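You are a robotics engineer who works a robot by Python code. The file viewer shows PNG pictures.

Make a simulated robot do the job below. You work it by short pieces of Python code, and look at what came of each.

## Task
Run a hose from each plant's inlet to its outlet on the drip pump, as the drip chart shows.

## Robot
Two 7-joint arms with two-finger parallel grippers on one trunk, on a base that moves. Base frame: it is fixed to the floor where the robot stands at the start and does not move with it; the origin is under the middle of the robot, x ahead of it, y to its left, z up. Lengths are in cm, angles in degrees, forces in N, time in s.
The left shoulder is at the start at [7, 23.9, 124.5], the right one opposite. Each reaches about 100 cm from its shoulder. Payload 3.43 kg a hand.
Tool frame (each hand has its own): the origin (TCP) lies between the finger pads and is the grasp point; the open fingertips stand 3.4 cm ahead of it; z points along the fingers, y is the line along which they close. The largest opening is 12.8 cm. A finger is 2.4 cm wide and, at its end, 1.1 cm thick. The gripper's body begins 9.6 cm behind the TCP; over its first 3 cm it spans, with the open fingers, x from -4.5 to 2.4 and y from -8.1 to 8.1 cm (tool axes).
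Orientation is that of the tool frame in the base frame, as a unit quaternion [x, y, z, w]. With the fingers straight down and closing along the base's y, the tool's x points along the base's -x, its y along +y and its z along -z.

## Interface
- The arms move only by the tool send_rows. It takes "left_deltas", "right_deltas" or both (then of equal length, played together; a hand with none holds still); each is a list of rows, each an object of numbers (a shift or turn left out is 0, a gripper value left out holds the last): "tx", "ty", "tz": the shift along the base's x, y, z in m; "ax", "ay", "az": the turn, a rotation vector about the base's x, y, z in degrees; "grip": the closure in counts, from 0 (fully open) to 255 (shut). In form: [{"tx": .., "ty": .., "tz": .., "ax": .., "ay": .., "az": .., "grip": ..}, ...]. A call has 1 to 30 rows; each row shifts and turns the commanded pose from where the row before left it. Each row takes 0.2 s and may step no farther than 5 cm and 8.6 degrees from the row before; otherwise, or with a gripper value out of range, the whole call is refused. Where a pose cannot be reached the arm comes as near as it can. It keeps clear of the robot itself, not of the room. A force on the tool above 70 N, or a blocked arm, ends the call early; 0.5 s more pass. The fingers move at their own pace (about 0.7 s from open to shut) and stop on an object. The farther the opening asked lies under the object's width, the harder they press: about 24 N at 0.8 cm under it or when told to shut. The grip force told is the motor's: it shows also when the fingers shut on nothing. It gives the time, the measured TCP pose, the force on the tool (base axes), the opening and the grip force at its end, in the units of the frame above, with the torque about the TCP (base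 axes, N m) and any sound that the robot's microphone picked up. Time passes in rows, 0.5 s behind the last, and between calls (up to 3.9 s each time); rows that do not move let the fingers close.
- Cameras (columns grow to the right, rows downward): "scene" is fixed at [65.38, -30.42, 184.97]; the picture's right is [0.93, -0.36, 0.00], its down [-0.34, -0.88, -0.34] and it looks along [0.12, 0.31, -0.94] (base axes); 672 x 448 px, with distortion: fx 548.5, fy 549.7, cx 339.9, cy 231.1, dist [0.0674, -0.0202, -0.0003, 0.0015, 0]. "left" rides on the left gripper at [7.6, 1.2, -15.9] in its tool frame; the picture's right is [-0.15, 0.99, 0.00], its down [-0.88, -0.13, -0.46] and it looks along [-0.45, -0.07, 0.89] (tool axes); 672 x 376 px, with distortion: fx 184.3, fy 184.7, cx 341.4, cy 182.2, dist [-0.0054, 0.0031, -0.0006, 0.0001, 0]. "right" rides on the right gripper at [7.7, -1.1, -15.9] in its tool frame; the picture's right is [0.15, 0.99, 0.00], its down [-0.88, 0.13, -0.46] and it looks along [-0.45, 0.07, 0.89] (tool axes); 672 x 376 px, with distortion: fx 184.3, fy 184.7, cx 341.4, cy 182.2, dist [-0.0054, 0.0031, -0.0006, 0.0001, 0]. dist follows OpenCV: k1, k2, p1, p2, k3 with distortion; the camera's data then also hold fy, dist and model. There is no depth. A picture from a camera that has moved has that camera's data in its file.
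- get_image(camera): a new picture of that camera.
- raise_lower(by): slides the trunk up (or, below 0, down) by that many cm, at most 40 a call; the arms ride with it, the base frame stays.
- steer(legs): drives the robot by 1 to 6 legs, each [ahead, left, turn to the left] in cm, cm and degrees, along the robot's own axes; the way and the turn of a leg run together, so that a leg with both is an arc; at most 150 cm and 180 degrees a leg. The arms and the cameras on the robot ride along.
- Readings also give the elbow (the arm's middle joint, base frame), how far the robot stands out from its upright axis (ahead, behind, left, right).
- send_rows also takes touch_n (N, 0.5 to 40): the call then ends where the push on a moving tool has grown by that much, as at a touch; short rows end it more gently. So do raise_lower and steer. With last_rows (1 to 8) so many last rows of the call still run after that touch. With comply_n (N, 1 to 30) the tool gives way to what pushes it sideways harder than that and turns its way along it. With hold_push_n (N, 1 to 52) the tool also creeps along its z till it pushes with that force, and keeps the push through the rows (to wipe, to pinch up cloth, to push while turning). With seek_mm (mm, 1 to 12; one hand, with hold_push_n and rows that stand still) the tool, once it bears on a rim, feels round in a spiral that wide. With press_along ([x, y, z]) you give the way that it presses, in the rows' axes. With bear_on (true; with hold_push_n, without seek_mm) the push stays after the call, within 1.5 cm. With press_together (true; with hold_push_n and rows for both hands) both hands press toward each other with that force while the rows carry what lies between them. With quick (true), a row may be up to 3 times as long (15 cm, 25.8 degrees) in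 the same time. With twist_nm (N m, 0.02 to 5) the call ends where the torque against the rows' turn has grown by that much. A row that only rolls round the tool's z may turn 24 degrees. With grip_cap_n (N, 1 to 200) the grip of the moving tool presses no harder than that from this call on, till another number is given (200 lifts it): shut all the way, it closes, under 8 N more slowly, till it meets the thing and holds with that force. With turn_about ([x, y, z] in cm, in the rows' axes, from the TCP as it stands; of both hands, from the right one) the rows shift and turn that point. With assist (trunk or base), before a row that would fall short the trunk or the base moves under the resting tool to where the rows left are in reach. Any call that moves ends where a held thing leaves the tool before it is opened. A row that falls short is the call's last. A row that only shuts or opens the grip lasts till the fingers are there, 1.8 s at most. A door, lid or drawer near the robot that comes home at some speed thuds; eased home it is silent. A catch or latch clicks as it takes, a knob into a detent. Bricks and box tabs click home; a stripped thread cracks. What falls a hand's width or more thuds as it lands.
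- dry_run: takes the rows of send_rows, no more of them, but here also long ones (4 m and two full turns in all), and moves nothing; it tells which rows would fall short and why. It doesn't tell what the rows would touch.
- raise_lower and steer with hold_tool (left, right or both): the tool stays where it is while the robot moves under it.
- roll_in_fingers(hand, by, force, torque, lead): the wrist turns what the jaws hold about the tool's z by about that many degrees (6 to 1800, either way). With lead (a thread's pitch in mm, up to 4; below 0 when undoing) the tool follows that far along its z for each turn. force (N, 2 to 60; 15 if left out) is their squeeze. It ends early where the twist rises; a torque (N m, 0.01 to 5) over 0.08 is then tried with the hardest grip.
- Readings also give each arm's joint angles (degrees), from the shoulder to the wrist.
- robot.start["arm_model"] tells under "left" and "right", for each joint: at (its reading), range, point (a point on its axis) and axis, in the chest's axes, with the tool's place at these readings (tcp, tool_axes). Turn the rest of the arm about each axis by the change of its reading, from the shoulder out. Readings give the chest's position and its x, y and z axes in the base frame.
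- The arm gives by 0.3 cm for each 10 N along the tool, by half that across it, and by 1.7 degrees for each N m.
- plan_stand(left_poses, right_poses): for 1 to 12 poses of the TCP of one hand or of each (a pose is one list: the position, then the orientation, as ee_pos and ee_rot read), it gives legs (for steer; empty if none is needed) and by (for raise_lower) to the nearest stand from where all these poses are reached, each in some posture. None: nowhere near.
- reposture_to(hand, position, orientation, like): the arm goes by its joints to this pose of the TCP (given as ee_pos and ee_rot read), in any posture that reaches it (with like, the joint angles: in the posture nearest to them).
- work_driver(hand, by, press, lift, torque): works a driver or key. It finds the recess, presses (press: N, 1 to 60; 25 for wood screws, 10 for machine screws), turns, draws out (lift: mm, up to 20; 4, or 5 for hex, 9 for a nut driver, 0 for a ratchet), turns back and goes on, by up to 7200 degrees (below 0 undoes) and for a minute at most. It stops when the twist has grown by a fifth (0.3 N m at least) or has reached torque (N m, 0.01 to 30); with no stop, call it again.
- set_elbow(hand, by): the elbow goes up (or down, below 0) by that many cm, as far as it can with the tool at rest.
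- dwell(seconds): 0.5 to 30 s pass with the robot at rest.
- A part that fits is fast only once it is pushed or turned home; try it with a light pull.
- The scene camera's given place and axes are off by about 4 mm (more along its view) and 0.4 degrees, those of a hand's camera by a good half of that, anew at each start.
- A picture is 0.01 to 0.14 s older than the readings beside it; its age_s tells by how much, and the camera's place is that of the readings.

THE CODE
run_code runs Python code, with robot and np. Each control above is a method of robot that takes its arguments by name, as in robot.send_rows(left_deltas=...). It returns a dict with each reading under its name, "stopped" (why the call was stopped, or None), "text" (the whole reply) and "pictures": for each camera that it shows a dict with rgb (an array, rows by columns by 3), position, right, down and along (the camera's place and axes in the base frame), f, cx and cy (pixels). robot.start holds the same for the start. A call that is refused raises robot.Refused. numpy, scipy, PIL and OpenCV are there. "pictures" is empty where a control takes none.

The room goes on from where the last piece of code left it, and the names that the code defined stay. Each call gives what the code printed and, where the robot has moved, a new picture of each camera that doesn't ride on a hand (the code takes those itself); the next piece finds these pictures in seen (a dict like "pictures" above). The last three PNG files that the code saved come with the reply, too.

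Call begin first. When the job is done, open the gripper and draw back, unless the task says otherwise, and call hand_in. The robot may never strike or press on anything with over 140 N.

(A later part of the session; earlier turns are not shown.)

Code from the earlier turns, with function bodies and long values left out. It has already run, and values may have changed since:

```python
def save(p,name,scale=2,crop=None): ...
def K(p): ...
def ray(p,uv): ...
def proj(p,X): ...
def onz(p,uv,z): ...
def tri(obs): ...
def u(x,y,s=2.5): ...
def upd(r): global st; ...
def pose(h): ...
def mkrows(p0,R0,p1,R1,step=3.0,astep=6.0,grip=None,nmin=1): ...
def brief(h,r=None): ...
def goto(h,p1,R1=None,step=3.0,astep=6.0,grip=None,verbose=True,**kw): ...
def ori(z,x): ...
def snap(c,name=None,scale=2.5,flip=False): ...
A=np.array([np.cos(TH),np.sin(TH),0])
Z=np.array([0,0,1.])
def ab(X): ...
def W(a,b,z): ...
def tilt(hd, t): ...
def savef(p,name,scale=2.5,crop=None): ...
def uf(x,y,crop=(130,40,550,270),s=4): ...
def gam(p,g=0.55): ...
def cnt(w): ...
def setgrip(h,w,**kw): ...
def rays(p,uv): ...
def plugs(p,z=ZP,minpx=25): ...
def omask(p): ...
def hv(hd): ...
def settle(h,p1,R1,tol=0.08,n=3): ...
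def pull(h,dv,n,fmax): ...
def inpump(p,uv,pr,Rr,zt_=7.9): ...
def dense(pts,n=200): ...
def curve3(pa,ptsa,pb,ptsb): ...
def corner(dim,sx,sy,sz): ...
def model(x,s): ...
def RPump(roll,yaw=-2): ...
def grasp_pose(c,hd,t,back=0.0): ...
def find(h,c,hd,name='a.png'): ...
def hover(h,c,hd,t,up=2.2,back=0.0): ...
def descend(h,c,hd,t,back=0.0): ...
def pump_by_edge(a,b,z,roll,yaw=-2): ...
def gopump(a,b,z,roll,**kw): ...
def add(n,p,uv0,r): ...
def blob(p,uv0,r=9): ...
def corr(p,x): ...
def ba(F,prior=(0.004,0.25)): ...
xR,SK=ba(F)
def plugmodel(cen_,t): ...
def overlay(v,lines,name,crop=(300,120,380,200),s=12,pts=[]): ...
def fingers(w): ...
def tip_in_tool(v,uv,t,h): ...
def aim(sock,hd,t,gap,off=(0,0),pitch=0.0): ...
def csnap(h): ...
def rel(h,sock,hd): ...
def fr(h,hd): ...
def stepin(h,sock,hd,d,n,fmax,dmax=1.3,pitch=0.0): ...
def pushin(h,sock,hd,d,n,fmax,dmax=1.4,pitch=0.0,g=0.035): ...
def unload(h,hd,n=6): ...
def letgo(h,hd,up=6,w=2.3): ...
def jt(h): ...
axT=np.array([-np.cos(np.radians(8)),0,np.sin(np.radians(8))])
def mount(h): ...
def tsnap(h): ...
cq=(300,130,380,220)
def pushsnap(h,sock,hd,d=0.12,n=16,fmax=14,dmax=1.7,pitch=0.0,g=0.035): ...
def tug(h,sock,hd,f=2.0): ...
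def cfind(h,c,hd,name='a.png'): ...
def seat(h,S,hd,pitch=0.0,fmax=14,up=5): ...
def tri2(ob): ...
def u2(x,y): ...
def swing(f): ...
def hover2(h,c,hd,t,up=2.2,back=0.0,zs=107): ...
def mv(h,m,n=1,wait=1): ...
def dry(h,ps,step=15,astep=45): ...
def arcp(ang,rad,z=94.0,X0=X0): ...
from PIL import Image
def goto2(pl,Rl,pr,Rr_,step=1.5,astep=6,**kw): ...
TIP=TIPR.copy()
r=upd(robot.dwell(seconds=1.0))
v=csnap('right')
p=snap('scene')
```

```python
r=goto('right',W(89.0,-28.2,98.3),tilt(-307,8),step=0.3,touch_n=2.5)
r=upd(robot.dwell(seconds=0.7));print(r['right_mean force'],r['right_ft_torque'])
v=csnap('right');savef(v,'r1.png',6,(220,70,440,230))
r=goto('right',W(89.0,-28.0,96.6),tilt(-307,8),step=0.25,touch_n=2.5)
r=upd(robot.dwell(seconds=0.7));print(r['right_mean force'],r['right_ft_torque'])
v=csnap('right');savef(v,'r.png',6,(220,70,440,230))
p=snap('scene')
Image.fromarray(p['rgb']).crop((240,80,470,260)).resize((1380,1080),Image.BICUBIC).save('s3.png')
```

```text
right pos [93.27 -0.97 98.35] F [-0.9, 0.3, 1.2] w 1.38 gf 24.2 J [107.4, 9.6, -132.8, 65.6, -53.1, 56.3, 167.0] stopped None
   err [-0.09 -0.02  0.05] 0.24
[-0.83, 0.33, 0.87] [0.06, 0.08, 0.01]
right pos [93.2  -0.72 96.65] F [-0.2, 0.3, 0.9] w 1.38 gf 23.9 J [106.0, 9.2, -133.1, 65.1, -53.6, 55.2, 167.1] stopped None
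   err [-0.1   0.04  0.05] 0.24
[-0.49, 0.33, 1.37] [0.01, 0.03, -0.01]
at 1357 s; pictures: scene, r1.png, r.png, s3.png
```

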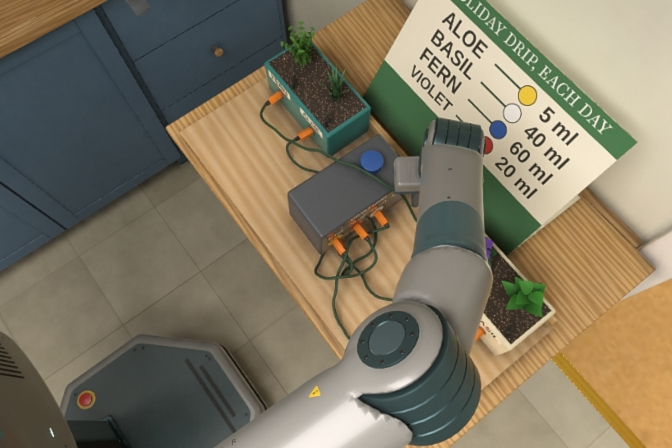

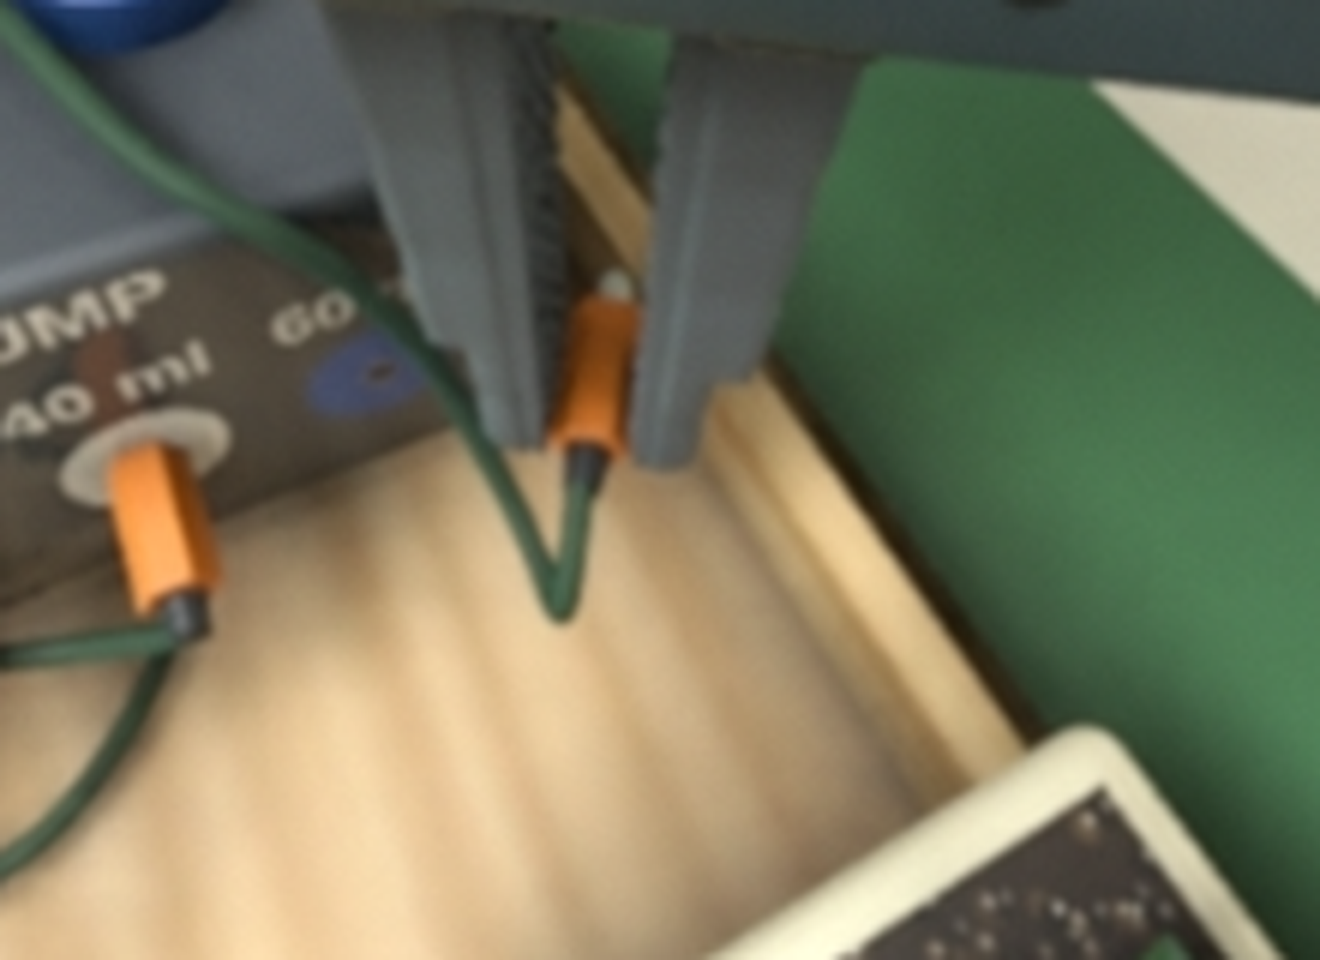

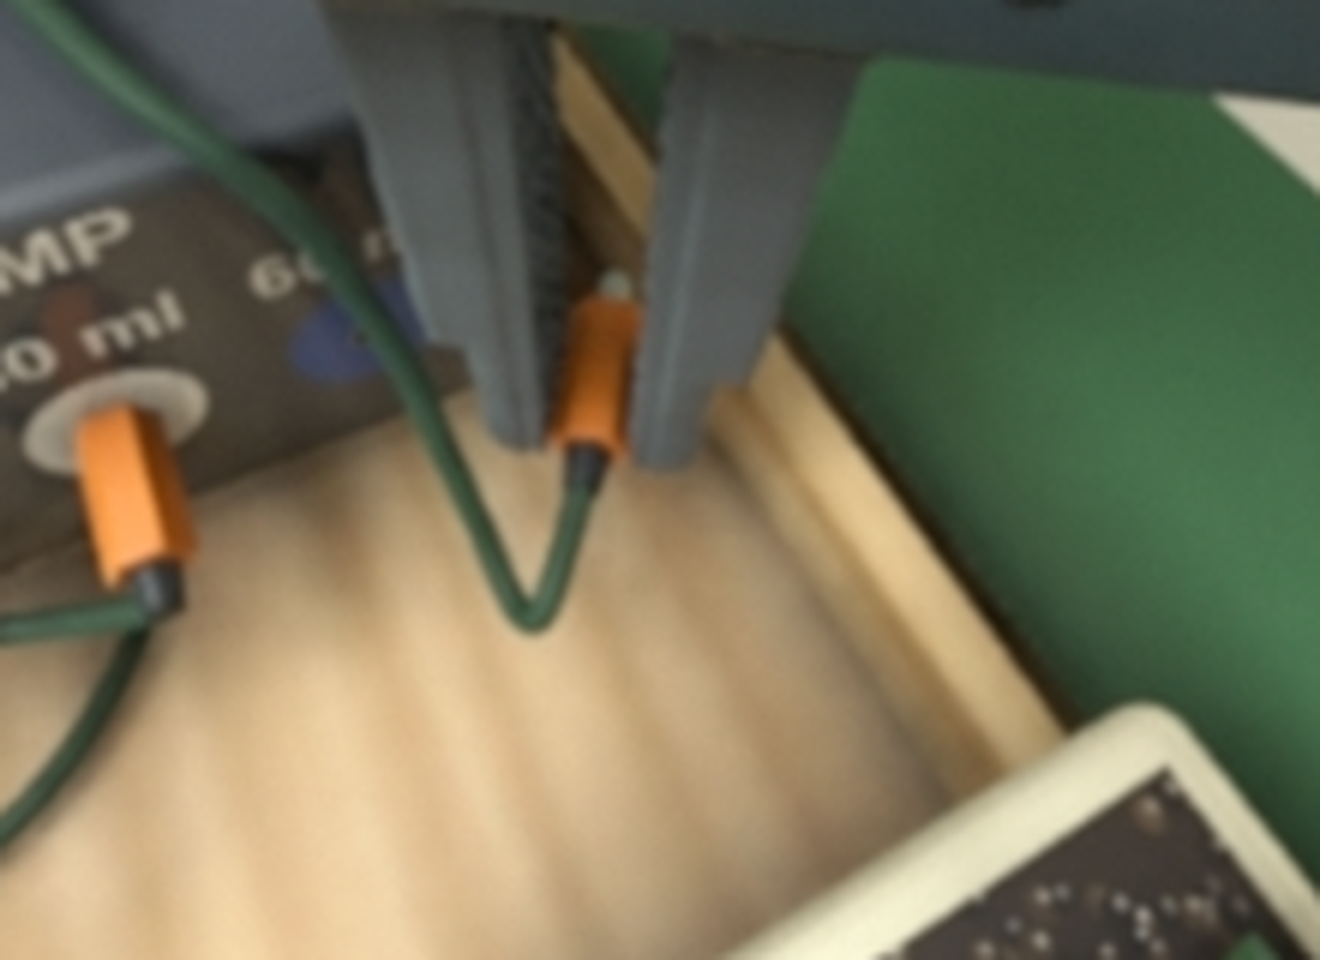

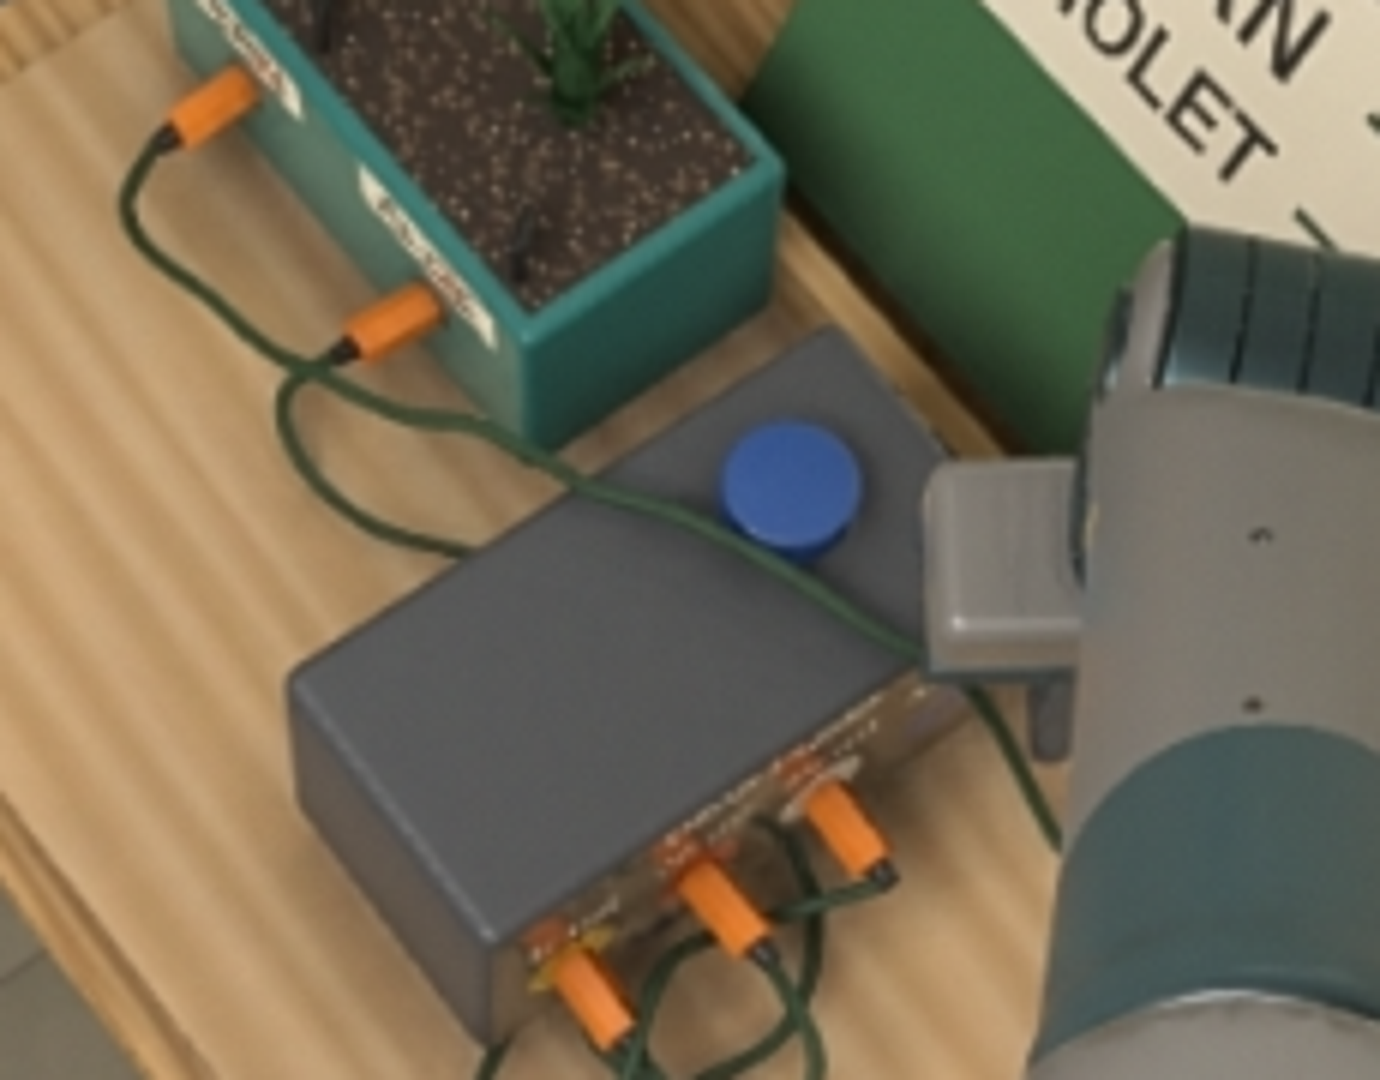

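```python
hd=-270
r=goto('right',W(88.6,-28.4,96.3),tilt(-270,8),step=0.25,astep=2.5,touch_n=3)
S=SK['blue']-0.22*A-0.03*Z
p_,R_=aim(S,hd,8,1.0);print(ab(p_))
r=goto('right',p_,R_,step=0.25,touch_n=3)
settle('right',p_,R_)
r=upd(robot.dwell(seconds=0.7));print(r['right_mean force'],r['right_ft_torque'],rel('right',S,hd))
vt=tsnap('right');overlay(vt,[[TIP-4*axT,TIP+4*axT]],'r1.png',cq,12,pts=[TIP])
v=csnap('right');overlay(v,[],'r.png',(220,70,440,230),6,pts=[S])
p=snap('scene')
Image.fromarray(p['rgb']).crop((240,80,470,260)).resize((1380,1080),Image.BICUBIC).save('s3.png')
```

```text
right pos [93.09 -1.3  96.26] F [-1.7, 1.5, 2.5] w 1.38 gf 24.0 J [100.9, 11.3, -124.5, 59.4, -55.2, 64.1, 126.4] stopped None
   err [ 0.06 -0.05 -0.04] 0.67
[ 86.16 -28.35  96.16]
right pos [90.78 -1.98 96.09] F [0.0, 0.6, 0.2] w 1.38 gf 24.2 J [103.5, 13.6, -126.0, 68.5, -57.5, 60.0, 131.5] stopped None
   err [ 0.1  -0.06 -0.07] 0.42
settled [ 86.13 -28.19  96.36] err [-0.07  0.14  0.2 ] 0.32
[-0.18, 0.3, 1.03] [0.02, 0.03, -0.03] [-0.94  0.05  0.15]
at 1366 s; pictures: scene, r1.png, r.png, s3.png
```

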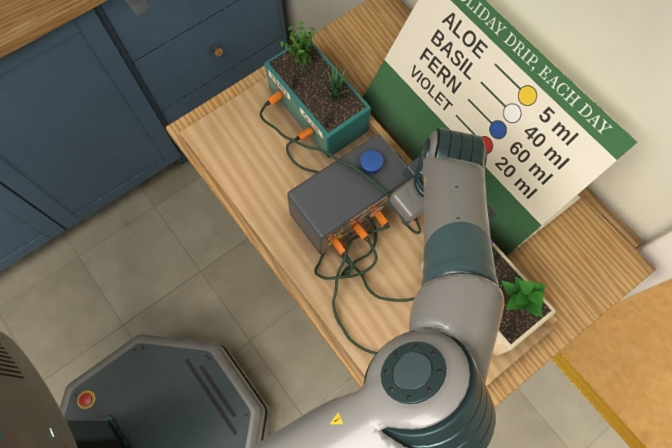

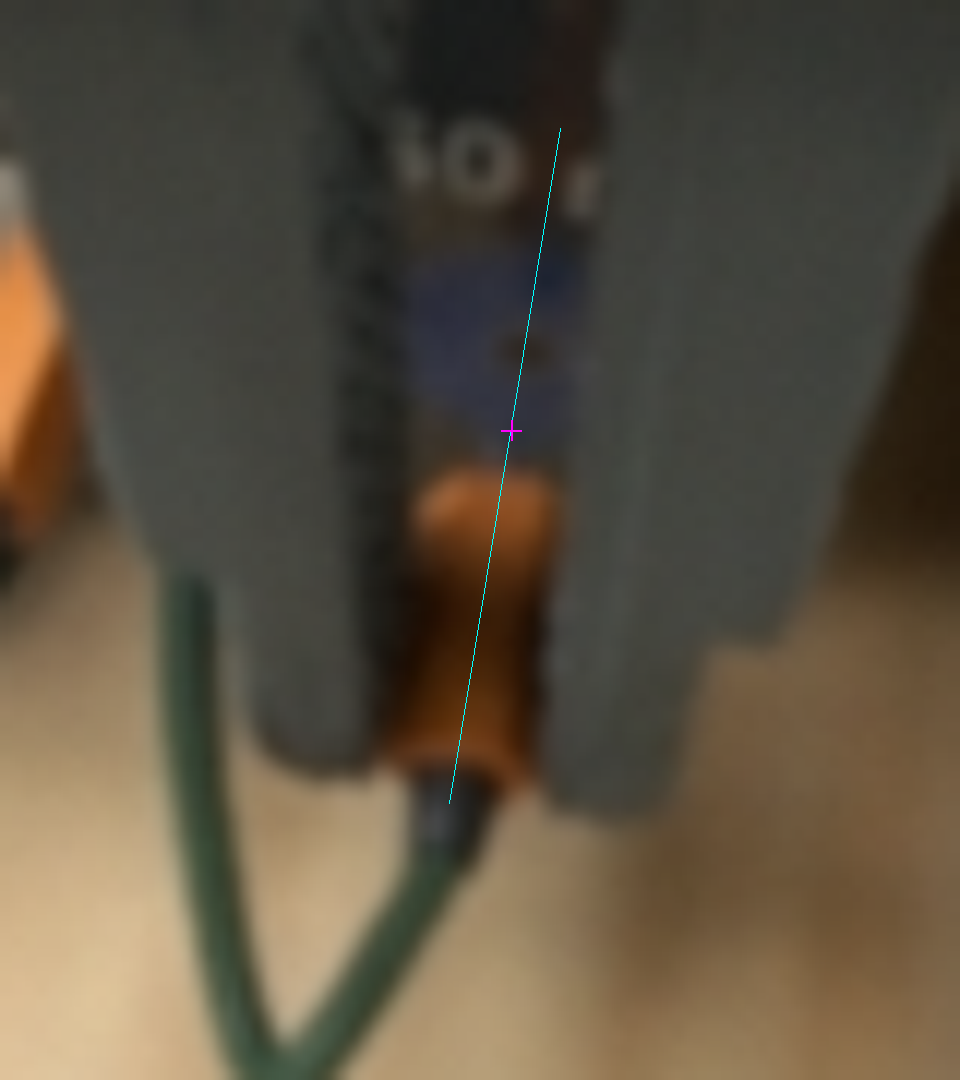

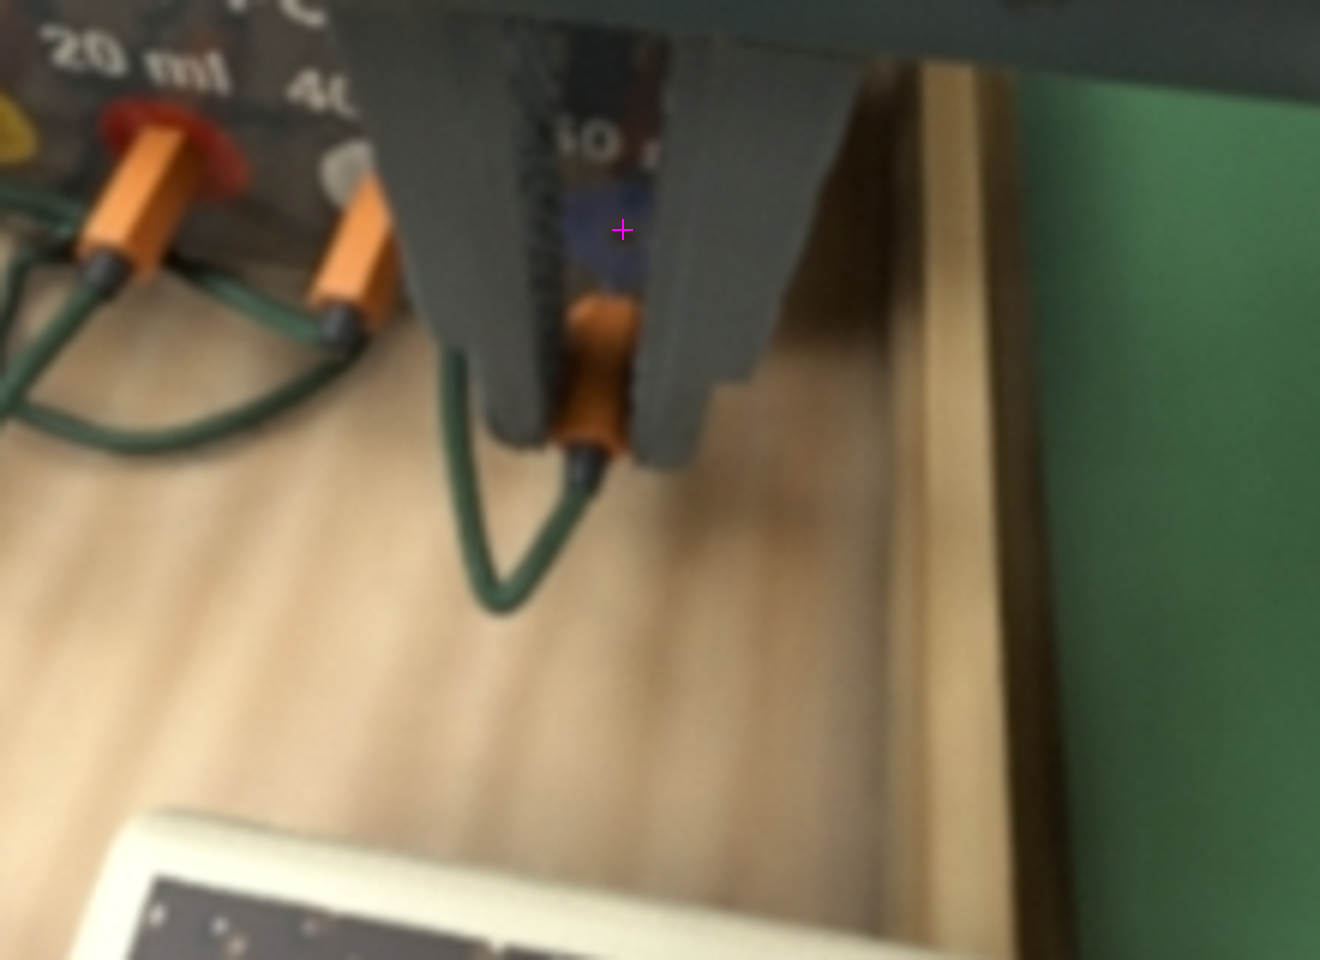

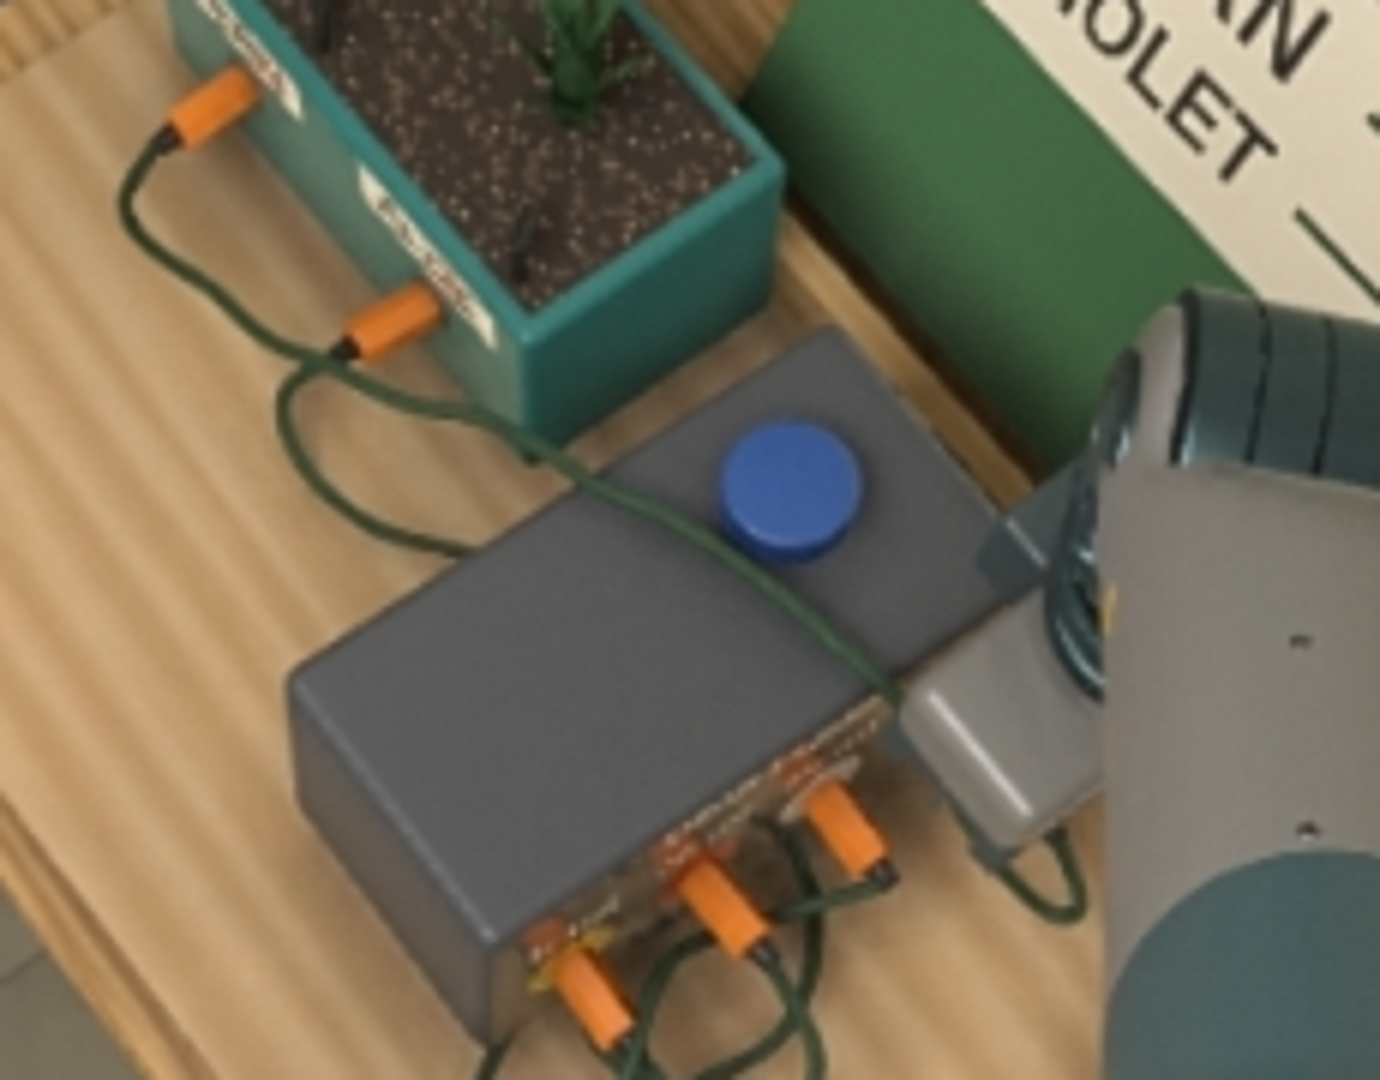

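```python
mv('right',-0.06*Z)
stepin('right',S,hd,0.3,2,3)
vt=tsnap('right');overlay(vt,[[TIP-4*axT,TIP+4*axT]],'r0.png',cq,12)
stepin('right',S,hd,0.15,8,3)
vt=tsnap('right');overlay(vt,[],'r1.png',cq,12)
```

```text
depth,left,up [-0.65  0.01 -0.03] F [-1.08  0.23  0.6 ] [] 
depth,left,up [-0.42 -0.    0.07] F [ 0.54 -0.27 -0.5 ] [] 
depth,left,up [-0.17  0.08  0.08] F [0.32 0.01 0.6 ] [] 
depth,left,up [-0.07 -0.2  -0.06] F [-0.55  0.59  1.4 ] [] 
depth,left,up [-0.05 -0.2  -0.07] F [-1.8   0.97  1.  ] [] 
depth,left,up [-0.01 -0.09 -0.02] F [-6.17  1.36  0.5 ] []
at 1371 s; pictures: scene, r0.png, r1.png
```

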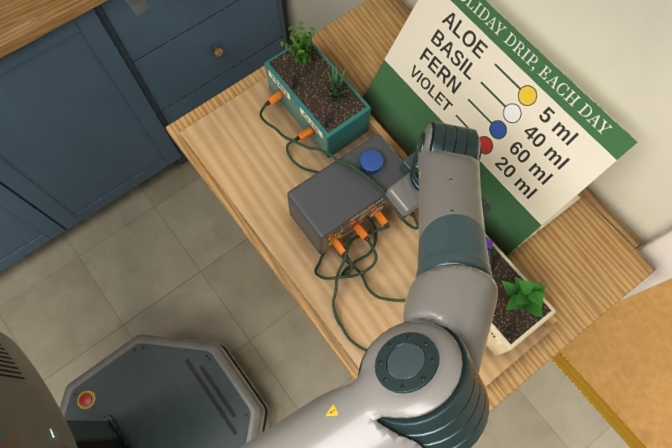

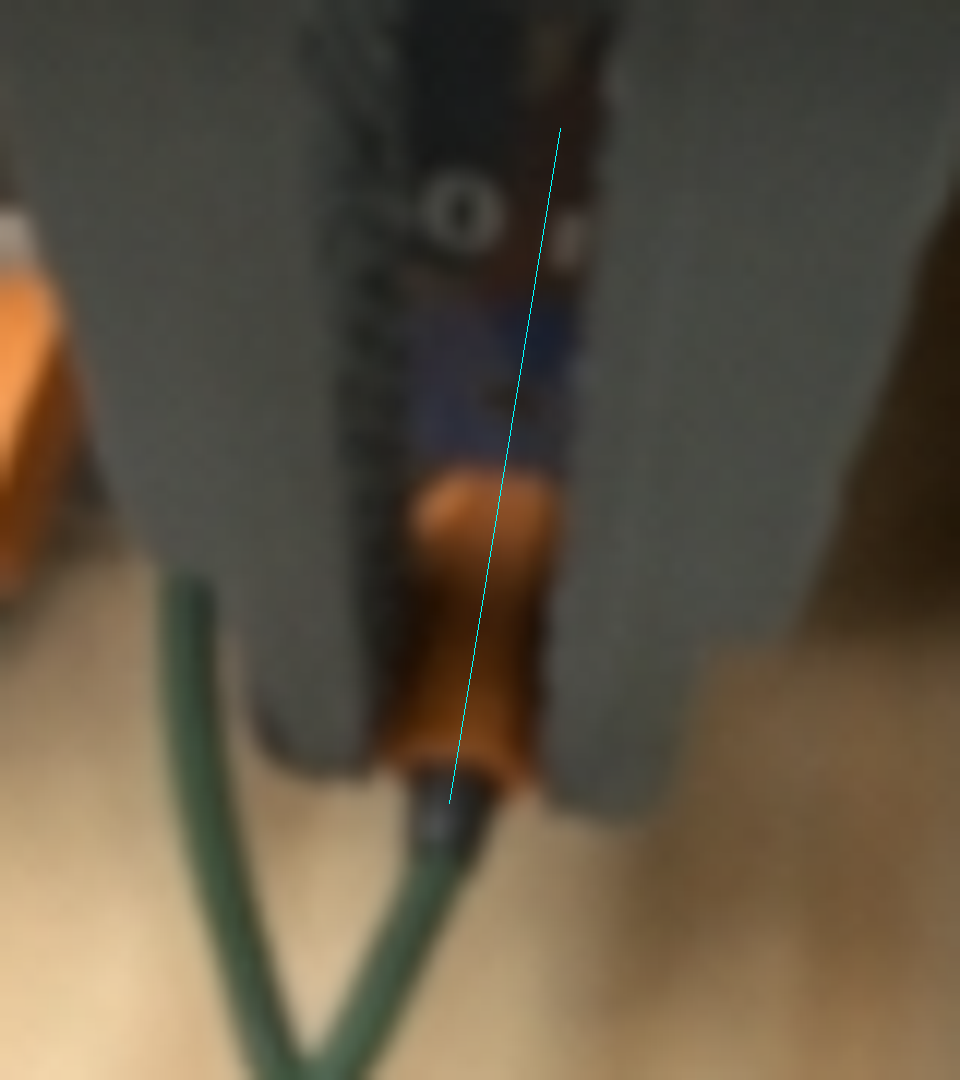

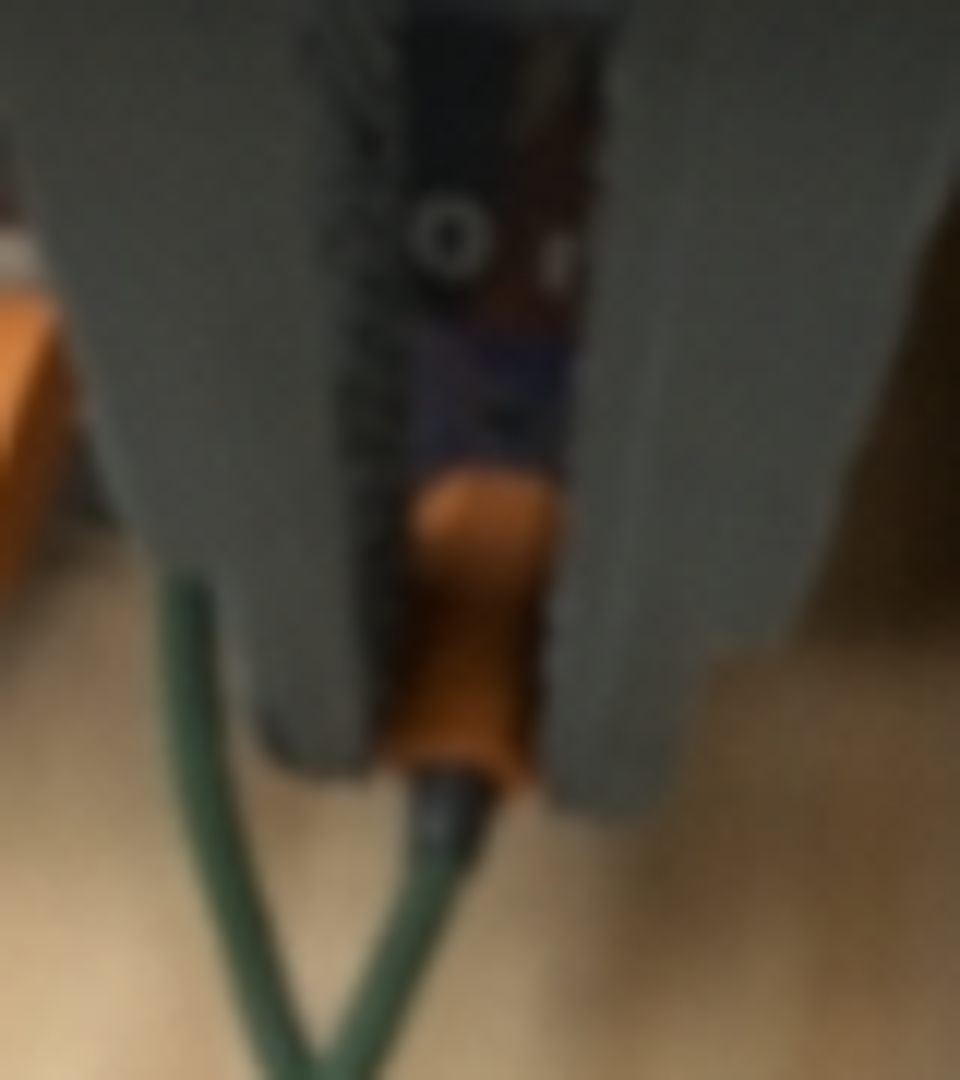

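```python
mv('right',-0.5*hv(hd),n=2,wait=2)
mv('right',0.12*hv(hd+90)+0.18*Z,wait=2)
print(rel('right',S,hd),fr('right',hd))
vt=tsnap('right');overlay(vt,[[TIP-4*axT,TIP+4*axT]],'r0.png',cq,12,pts=[TIP])
stepin('right',S,hd,0.12,8,2.7)
vt=tsnap('right');overlay(vt,[],'r1.png',cq,12,pts=[TIP])
```

```text
[-0.36  0.1   0.1 ] [ 0.33 -0.62 -0.6 ]
depth,left,up [-0.16 -0.03  0.23] F [0.44 0.07 0.3 ] [] 
depth,left,up [-0.03  0.03  0.3 ] F [-1.47 -0.7   2.3 ] [] 
depth,left,up [-0.02 -0.06  0.22] F [-1.8  -2.48  0.2 ] [] 
depth,left,up [ 0.02 -0.05  0.22] F [-2.01 -1.79  0.3 ] [] 
depth,left,up [ 0.02 -0.07  0.3 ] F [-2.87 -1.53  0.2 ] []
at 1377 s; pictures: scene, r0.png, r1.png
```

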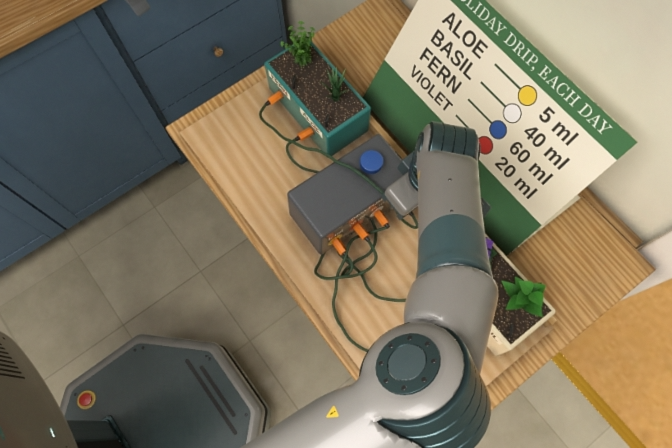

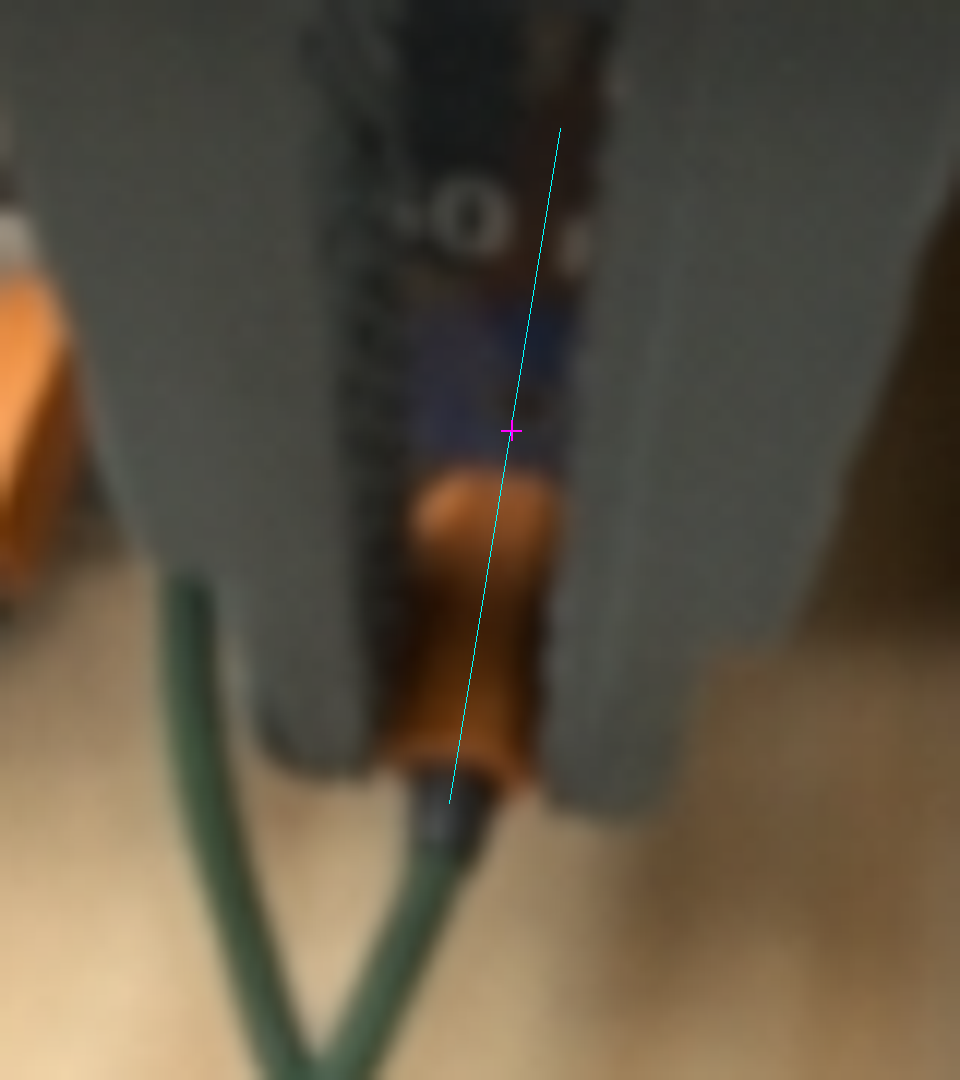

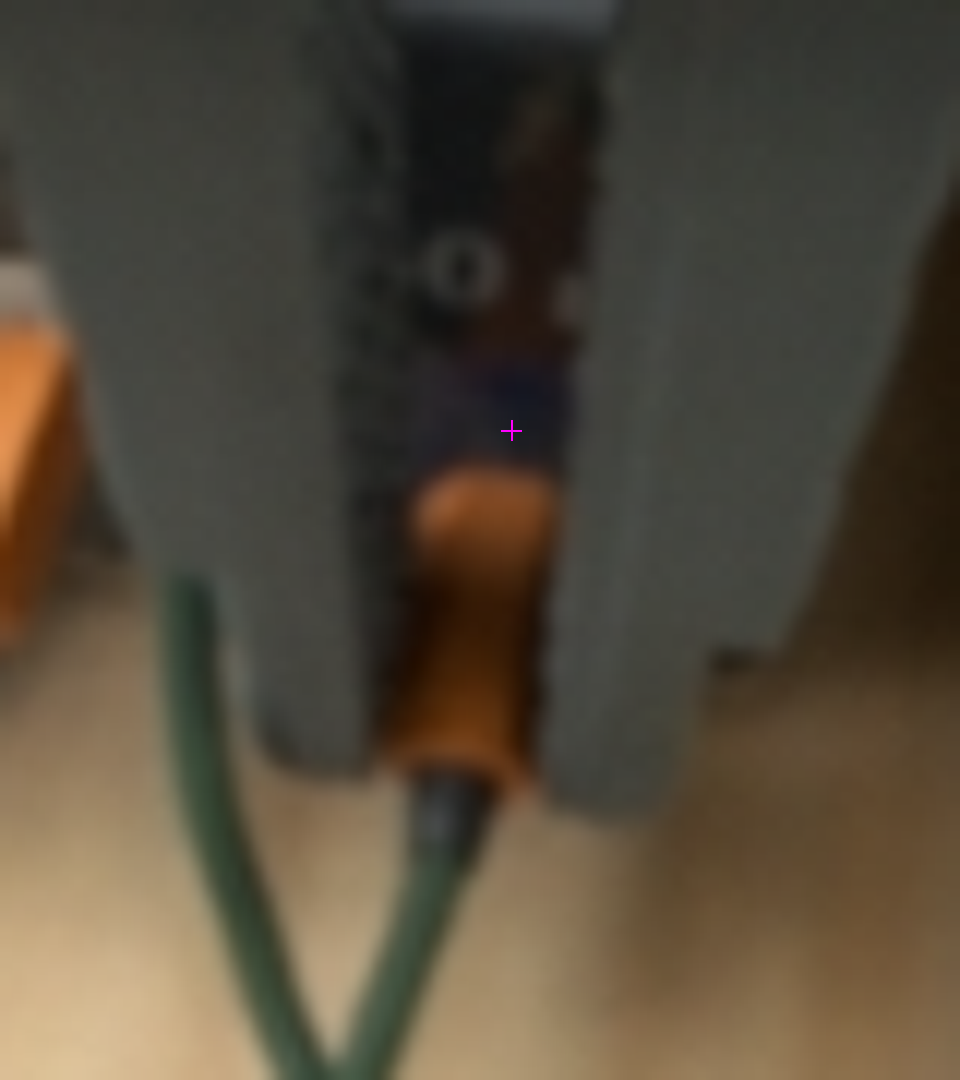

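```python
snd=pushsnap('right',S,hd,fmax=12.5,dmax=1.4)
vt=tsnap('right');overlay(vt,[],'r1.png',cq,12)
p=snap('scene')
Image.fromarray(p['rgb']).crop((240,80,470,260)).resize((1380,1080),Image.BICUBIC).save('s3.png')
```

```text
depth,left,up [0.13 0.16 0.27] F [-4.67 -1.92  0.7 ] [] 
depth,left,up [0.3  0.1  0.21] F [-6.04  0.07  0.8 ] [] 
depth,left,up [0.32 0.09 0.22] F [-6.28  0.67  0.9 ] [] 
depth,left,up [ 0.52 -0.04  0.22] F [-7.2   0.74  0.3 ] [] 
depth,left,up [ 0.52 -0.04  0.23] F [-8.13  0.08  0.9 ] [] 
depth,left,up [ 0.57 -0.03  0.23] F [-9.34 -0.8   1.4 ] [] 
depth,left,up [0.58 0.06 0.25] F [-10.32   0.12   3.5 ] [] 
depth,left,up [0.83 0.04 0.15] F [-7.  -1.   1.9] ['heard: snap']
at 1384 s; pictures: scene, r1.png, s3.png
```

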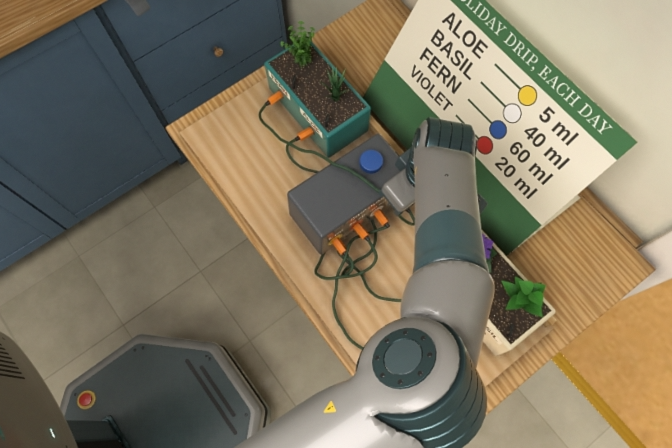

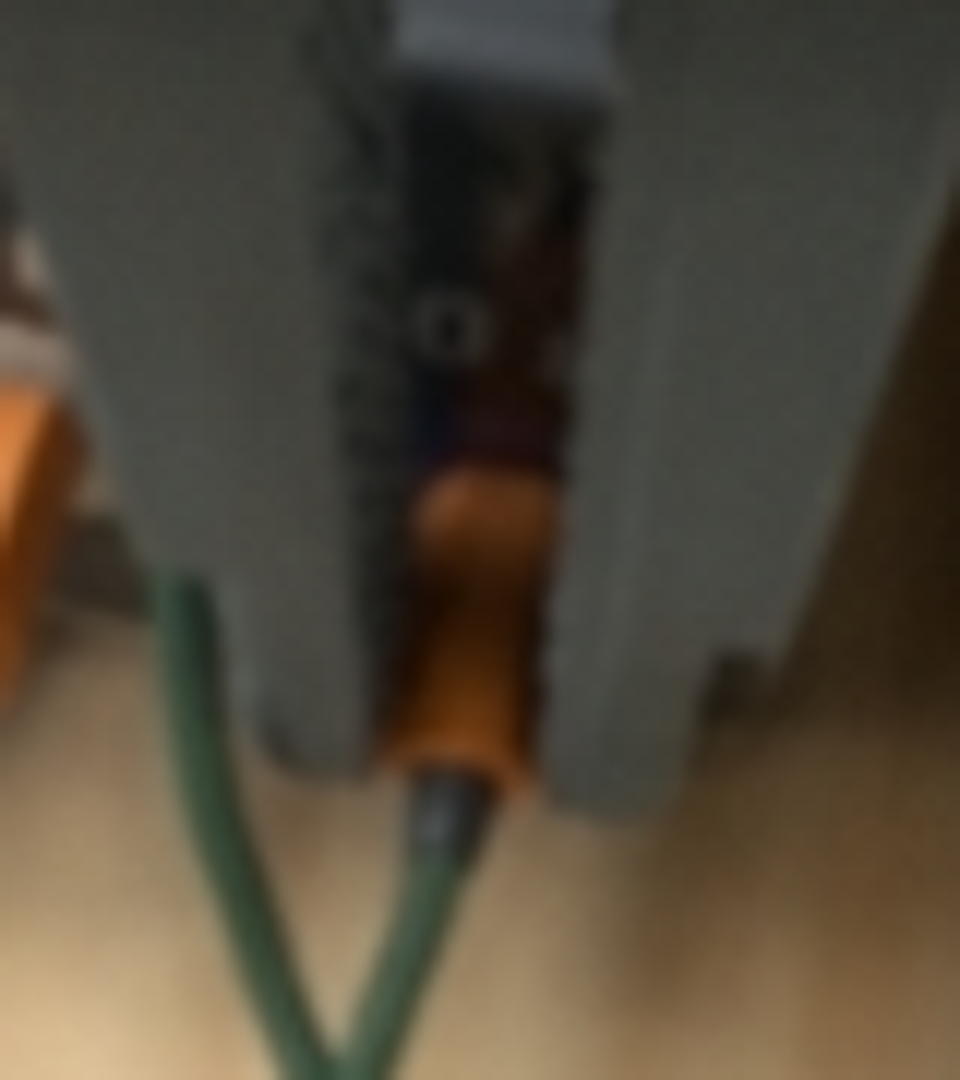

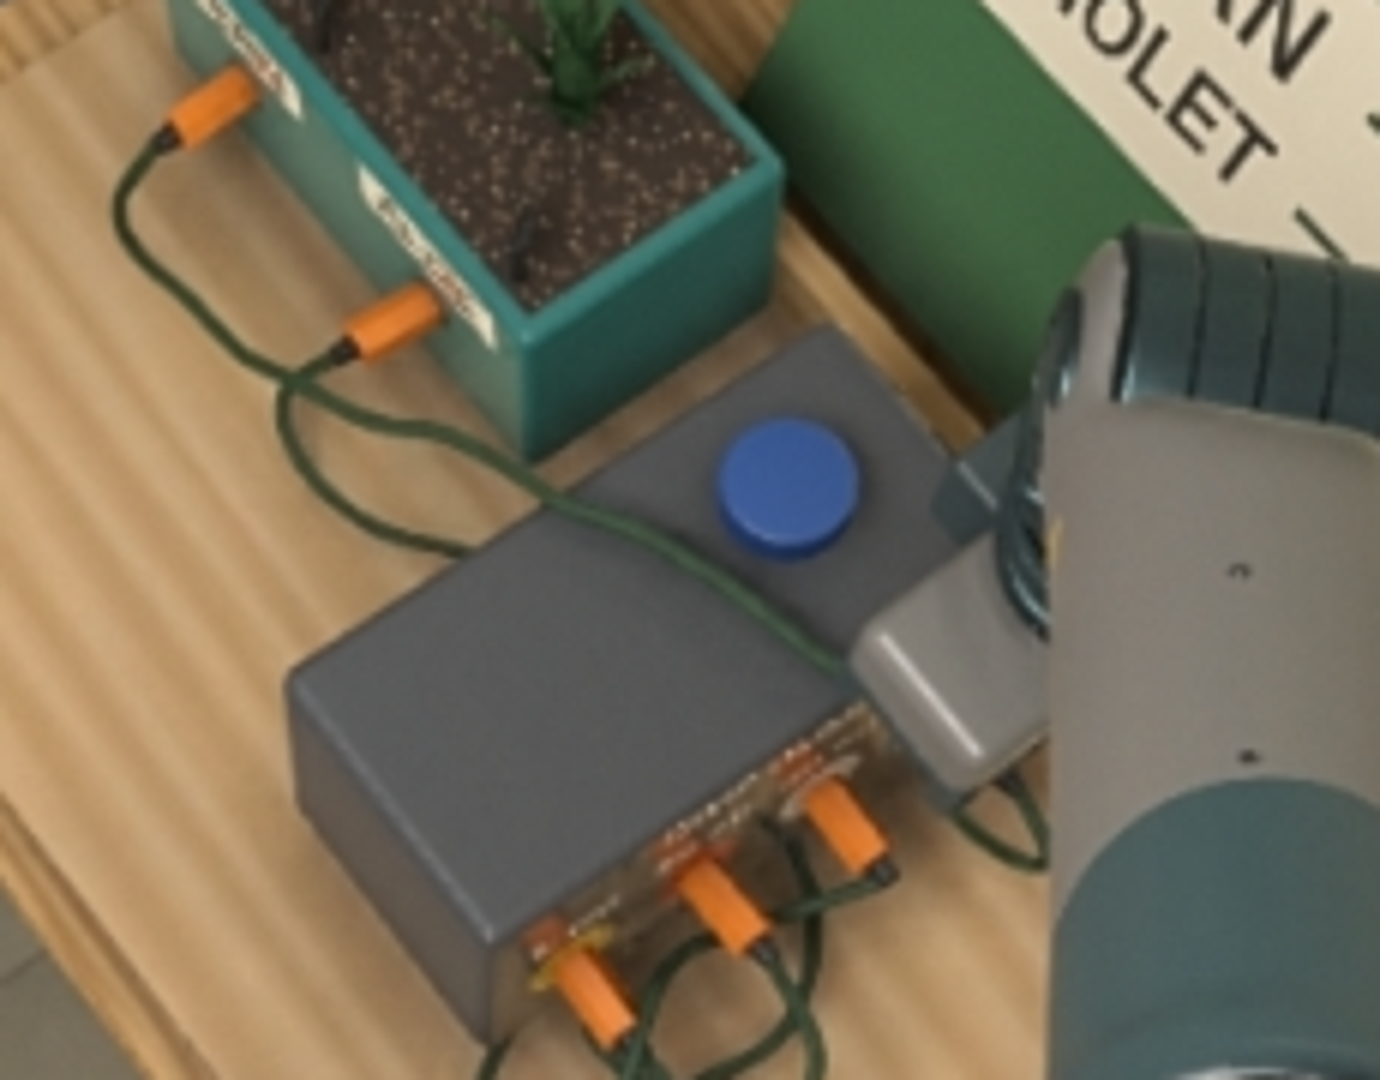

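```python
pushsnap('right',S,hd,d=0.1,n=2,fmax=8,dmax=2.0)
tug('right',S,hd)
letgo('right',hd,up=7,w=2.2)
v=csnap('right');savef(v,'r.png',4,(130,40,550,270))
```

```text
depth,left,up [ 0.96 -0.17  0.18] F [-8.   -1.53 -0.7 ] [] 
depth,left,up [ 0.96 -0.2   0.18] F [-9.08  0.06  1.2 ] [] 
tug [ 0.97 -0.18  0.18] -7.8 []
tug [ 0.96 -0.18  0.19] -5.72 []
tug [ 0.95 -0.18  0.19] -5.38 []
tug [ 0.95 -0.18  0.18] -5.47 []
tug [ 0.95 -0.18  0.17] -3.1 []
tug [ 0.88 -0.09  0.24] -1.16 []
tug [ 0.88 -0.09  0.24] -1.01 []
tug [ 0.87 -0.08  0.24] 0.94 []
tug [ 0.85 -0.06  0.24] 3.19 []
mean F [ 4.01 -1.41 -2.83]
mean F [ 2.25 -1.06 -2.88]
mean F [-1.3 -0.5 -0.2]
right pos [90.12 -0.14 96.35] F [-0.5, -0.1, -0.4] w 2.15 gf 0.1 J [103.3, 11.7, -125.4, 67.5, -57.1, 60.6, 132.7] stopped None
right pos [ 90.39  -1.   103.36] F [-0.1, 0.8, -0.4] w 2.18 gf 0.0 J [108.5, 13.4, -123.4, 68.1, -54.9, 66.0, 132.0] stopped None
   err [-0.02  0.08  0.08] 0.2
at 1401 s; pictures: scene, r.png
```

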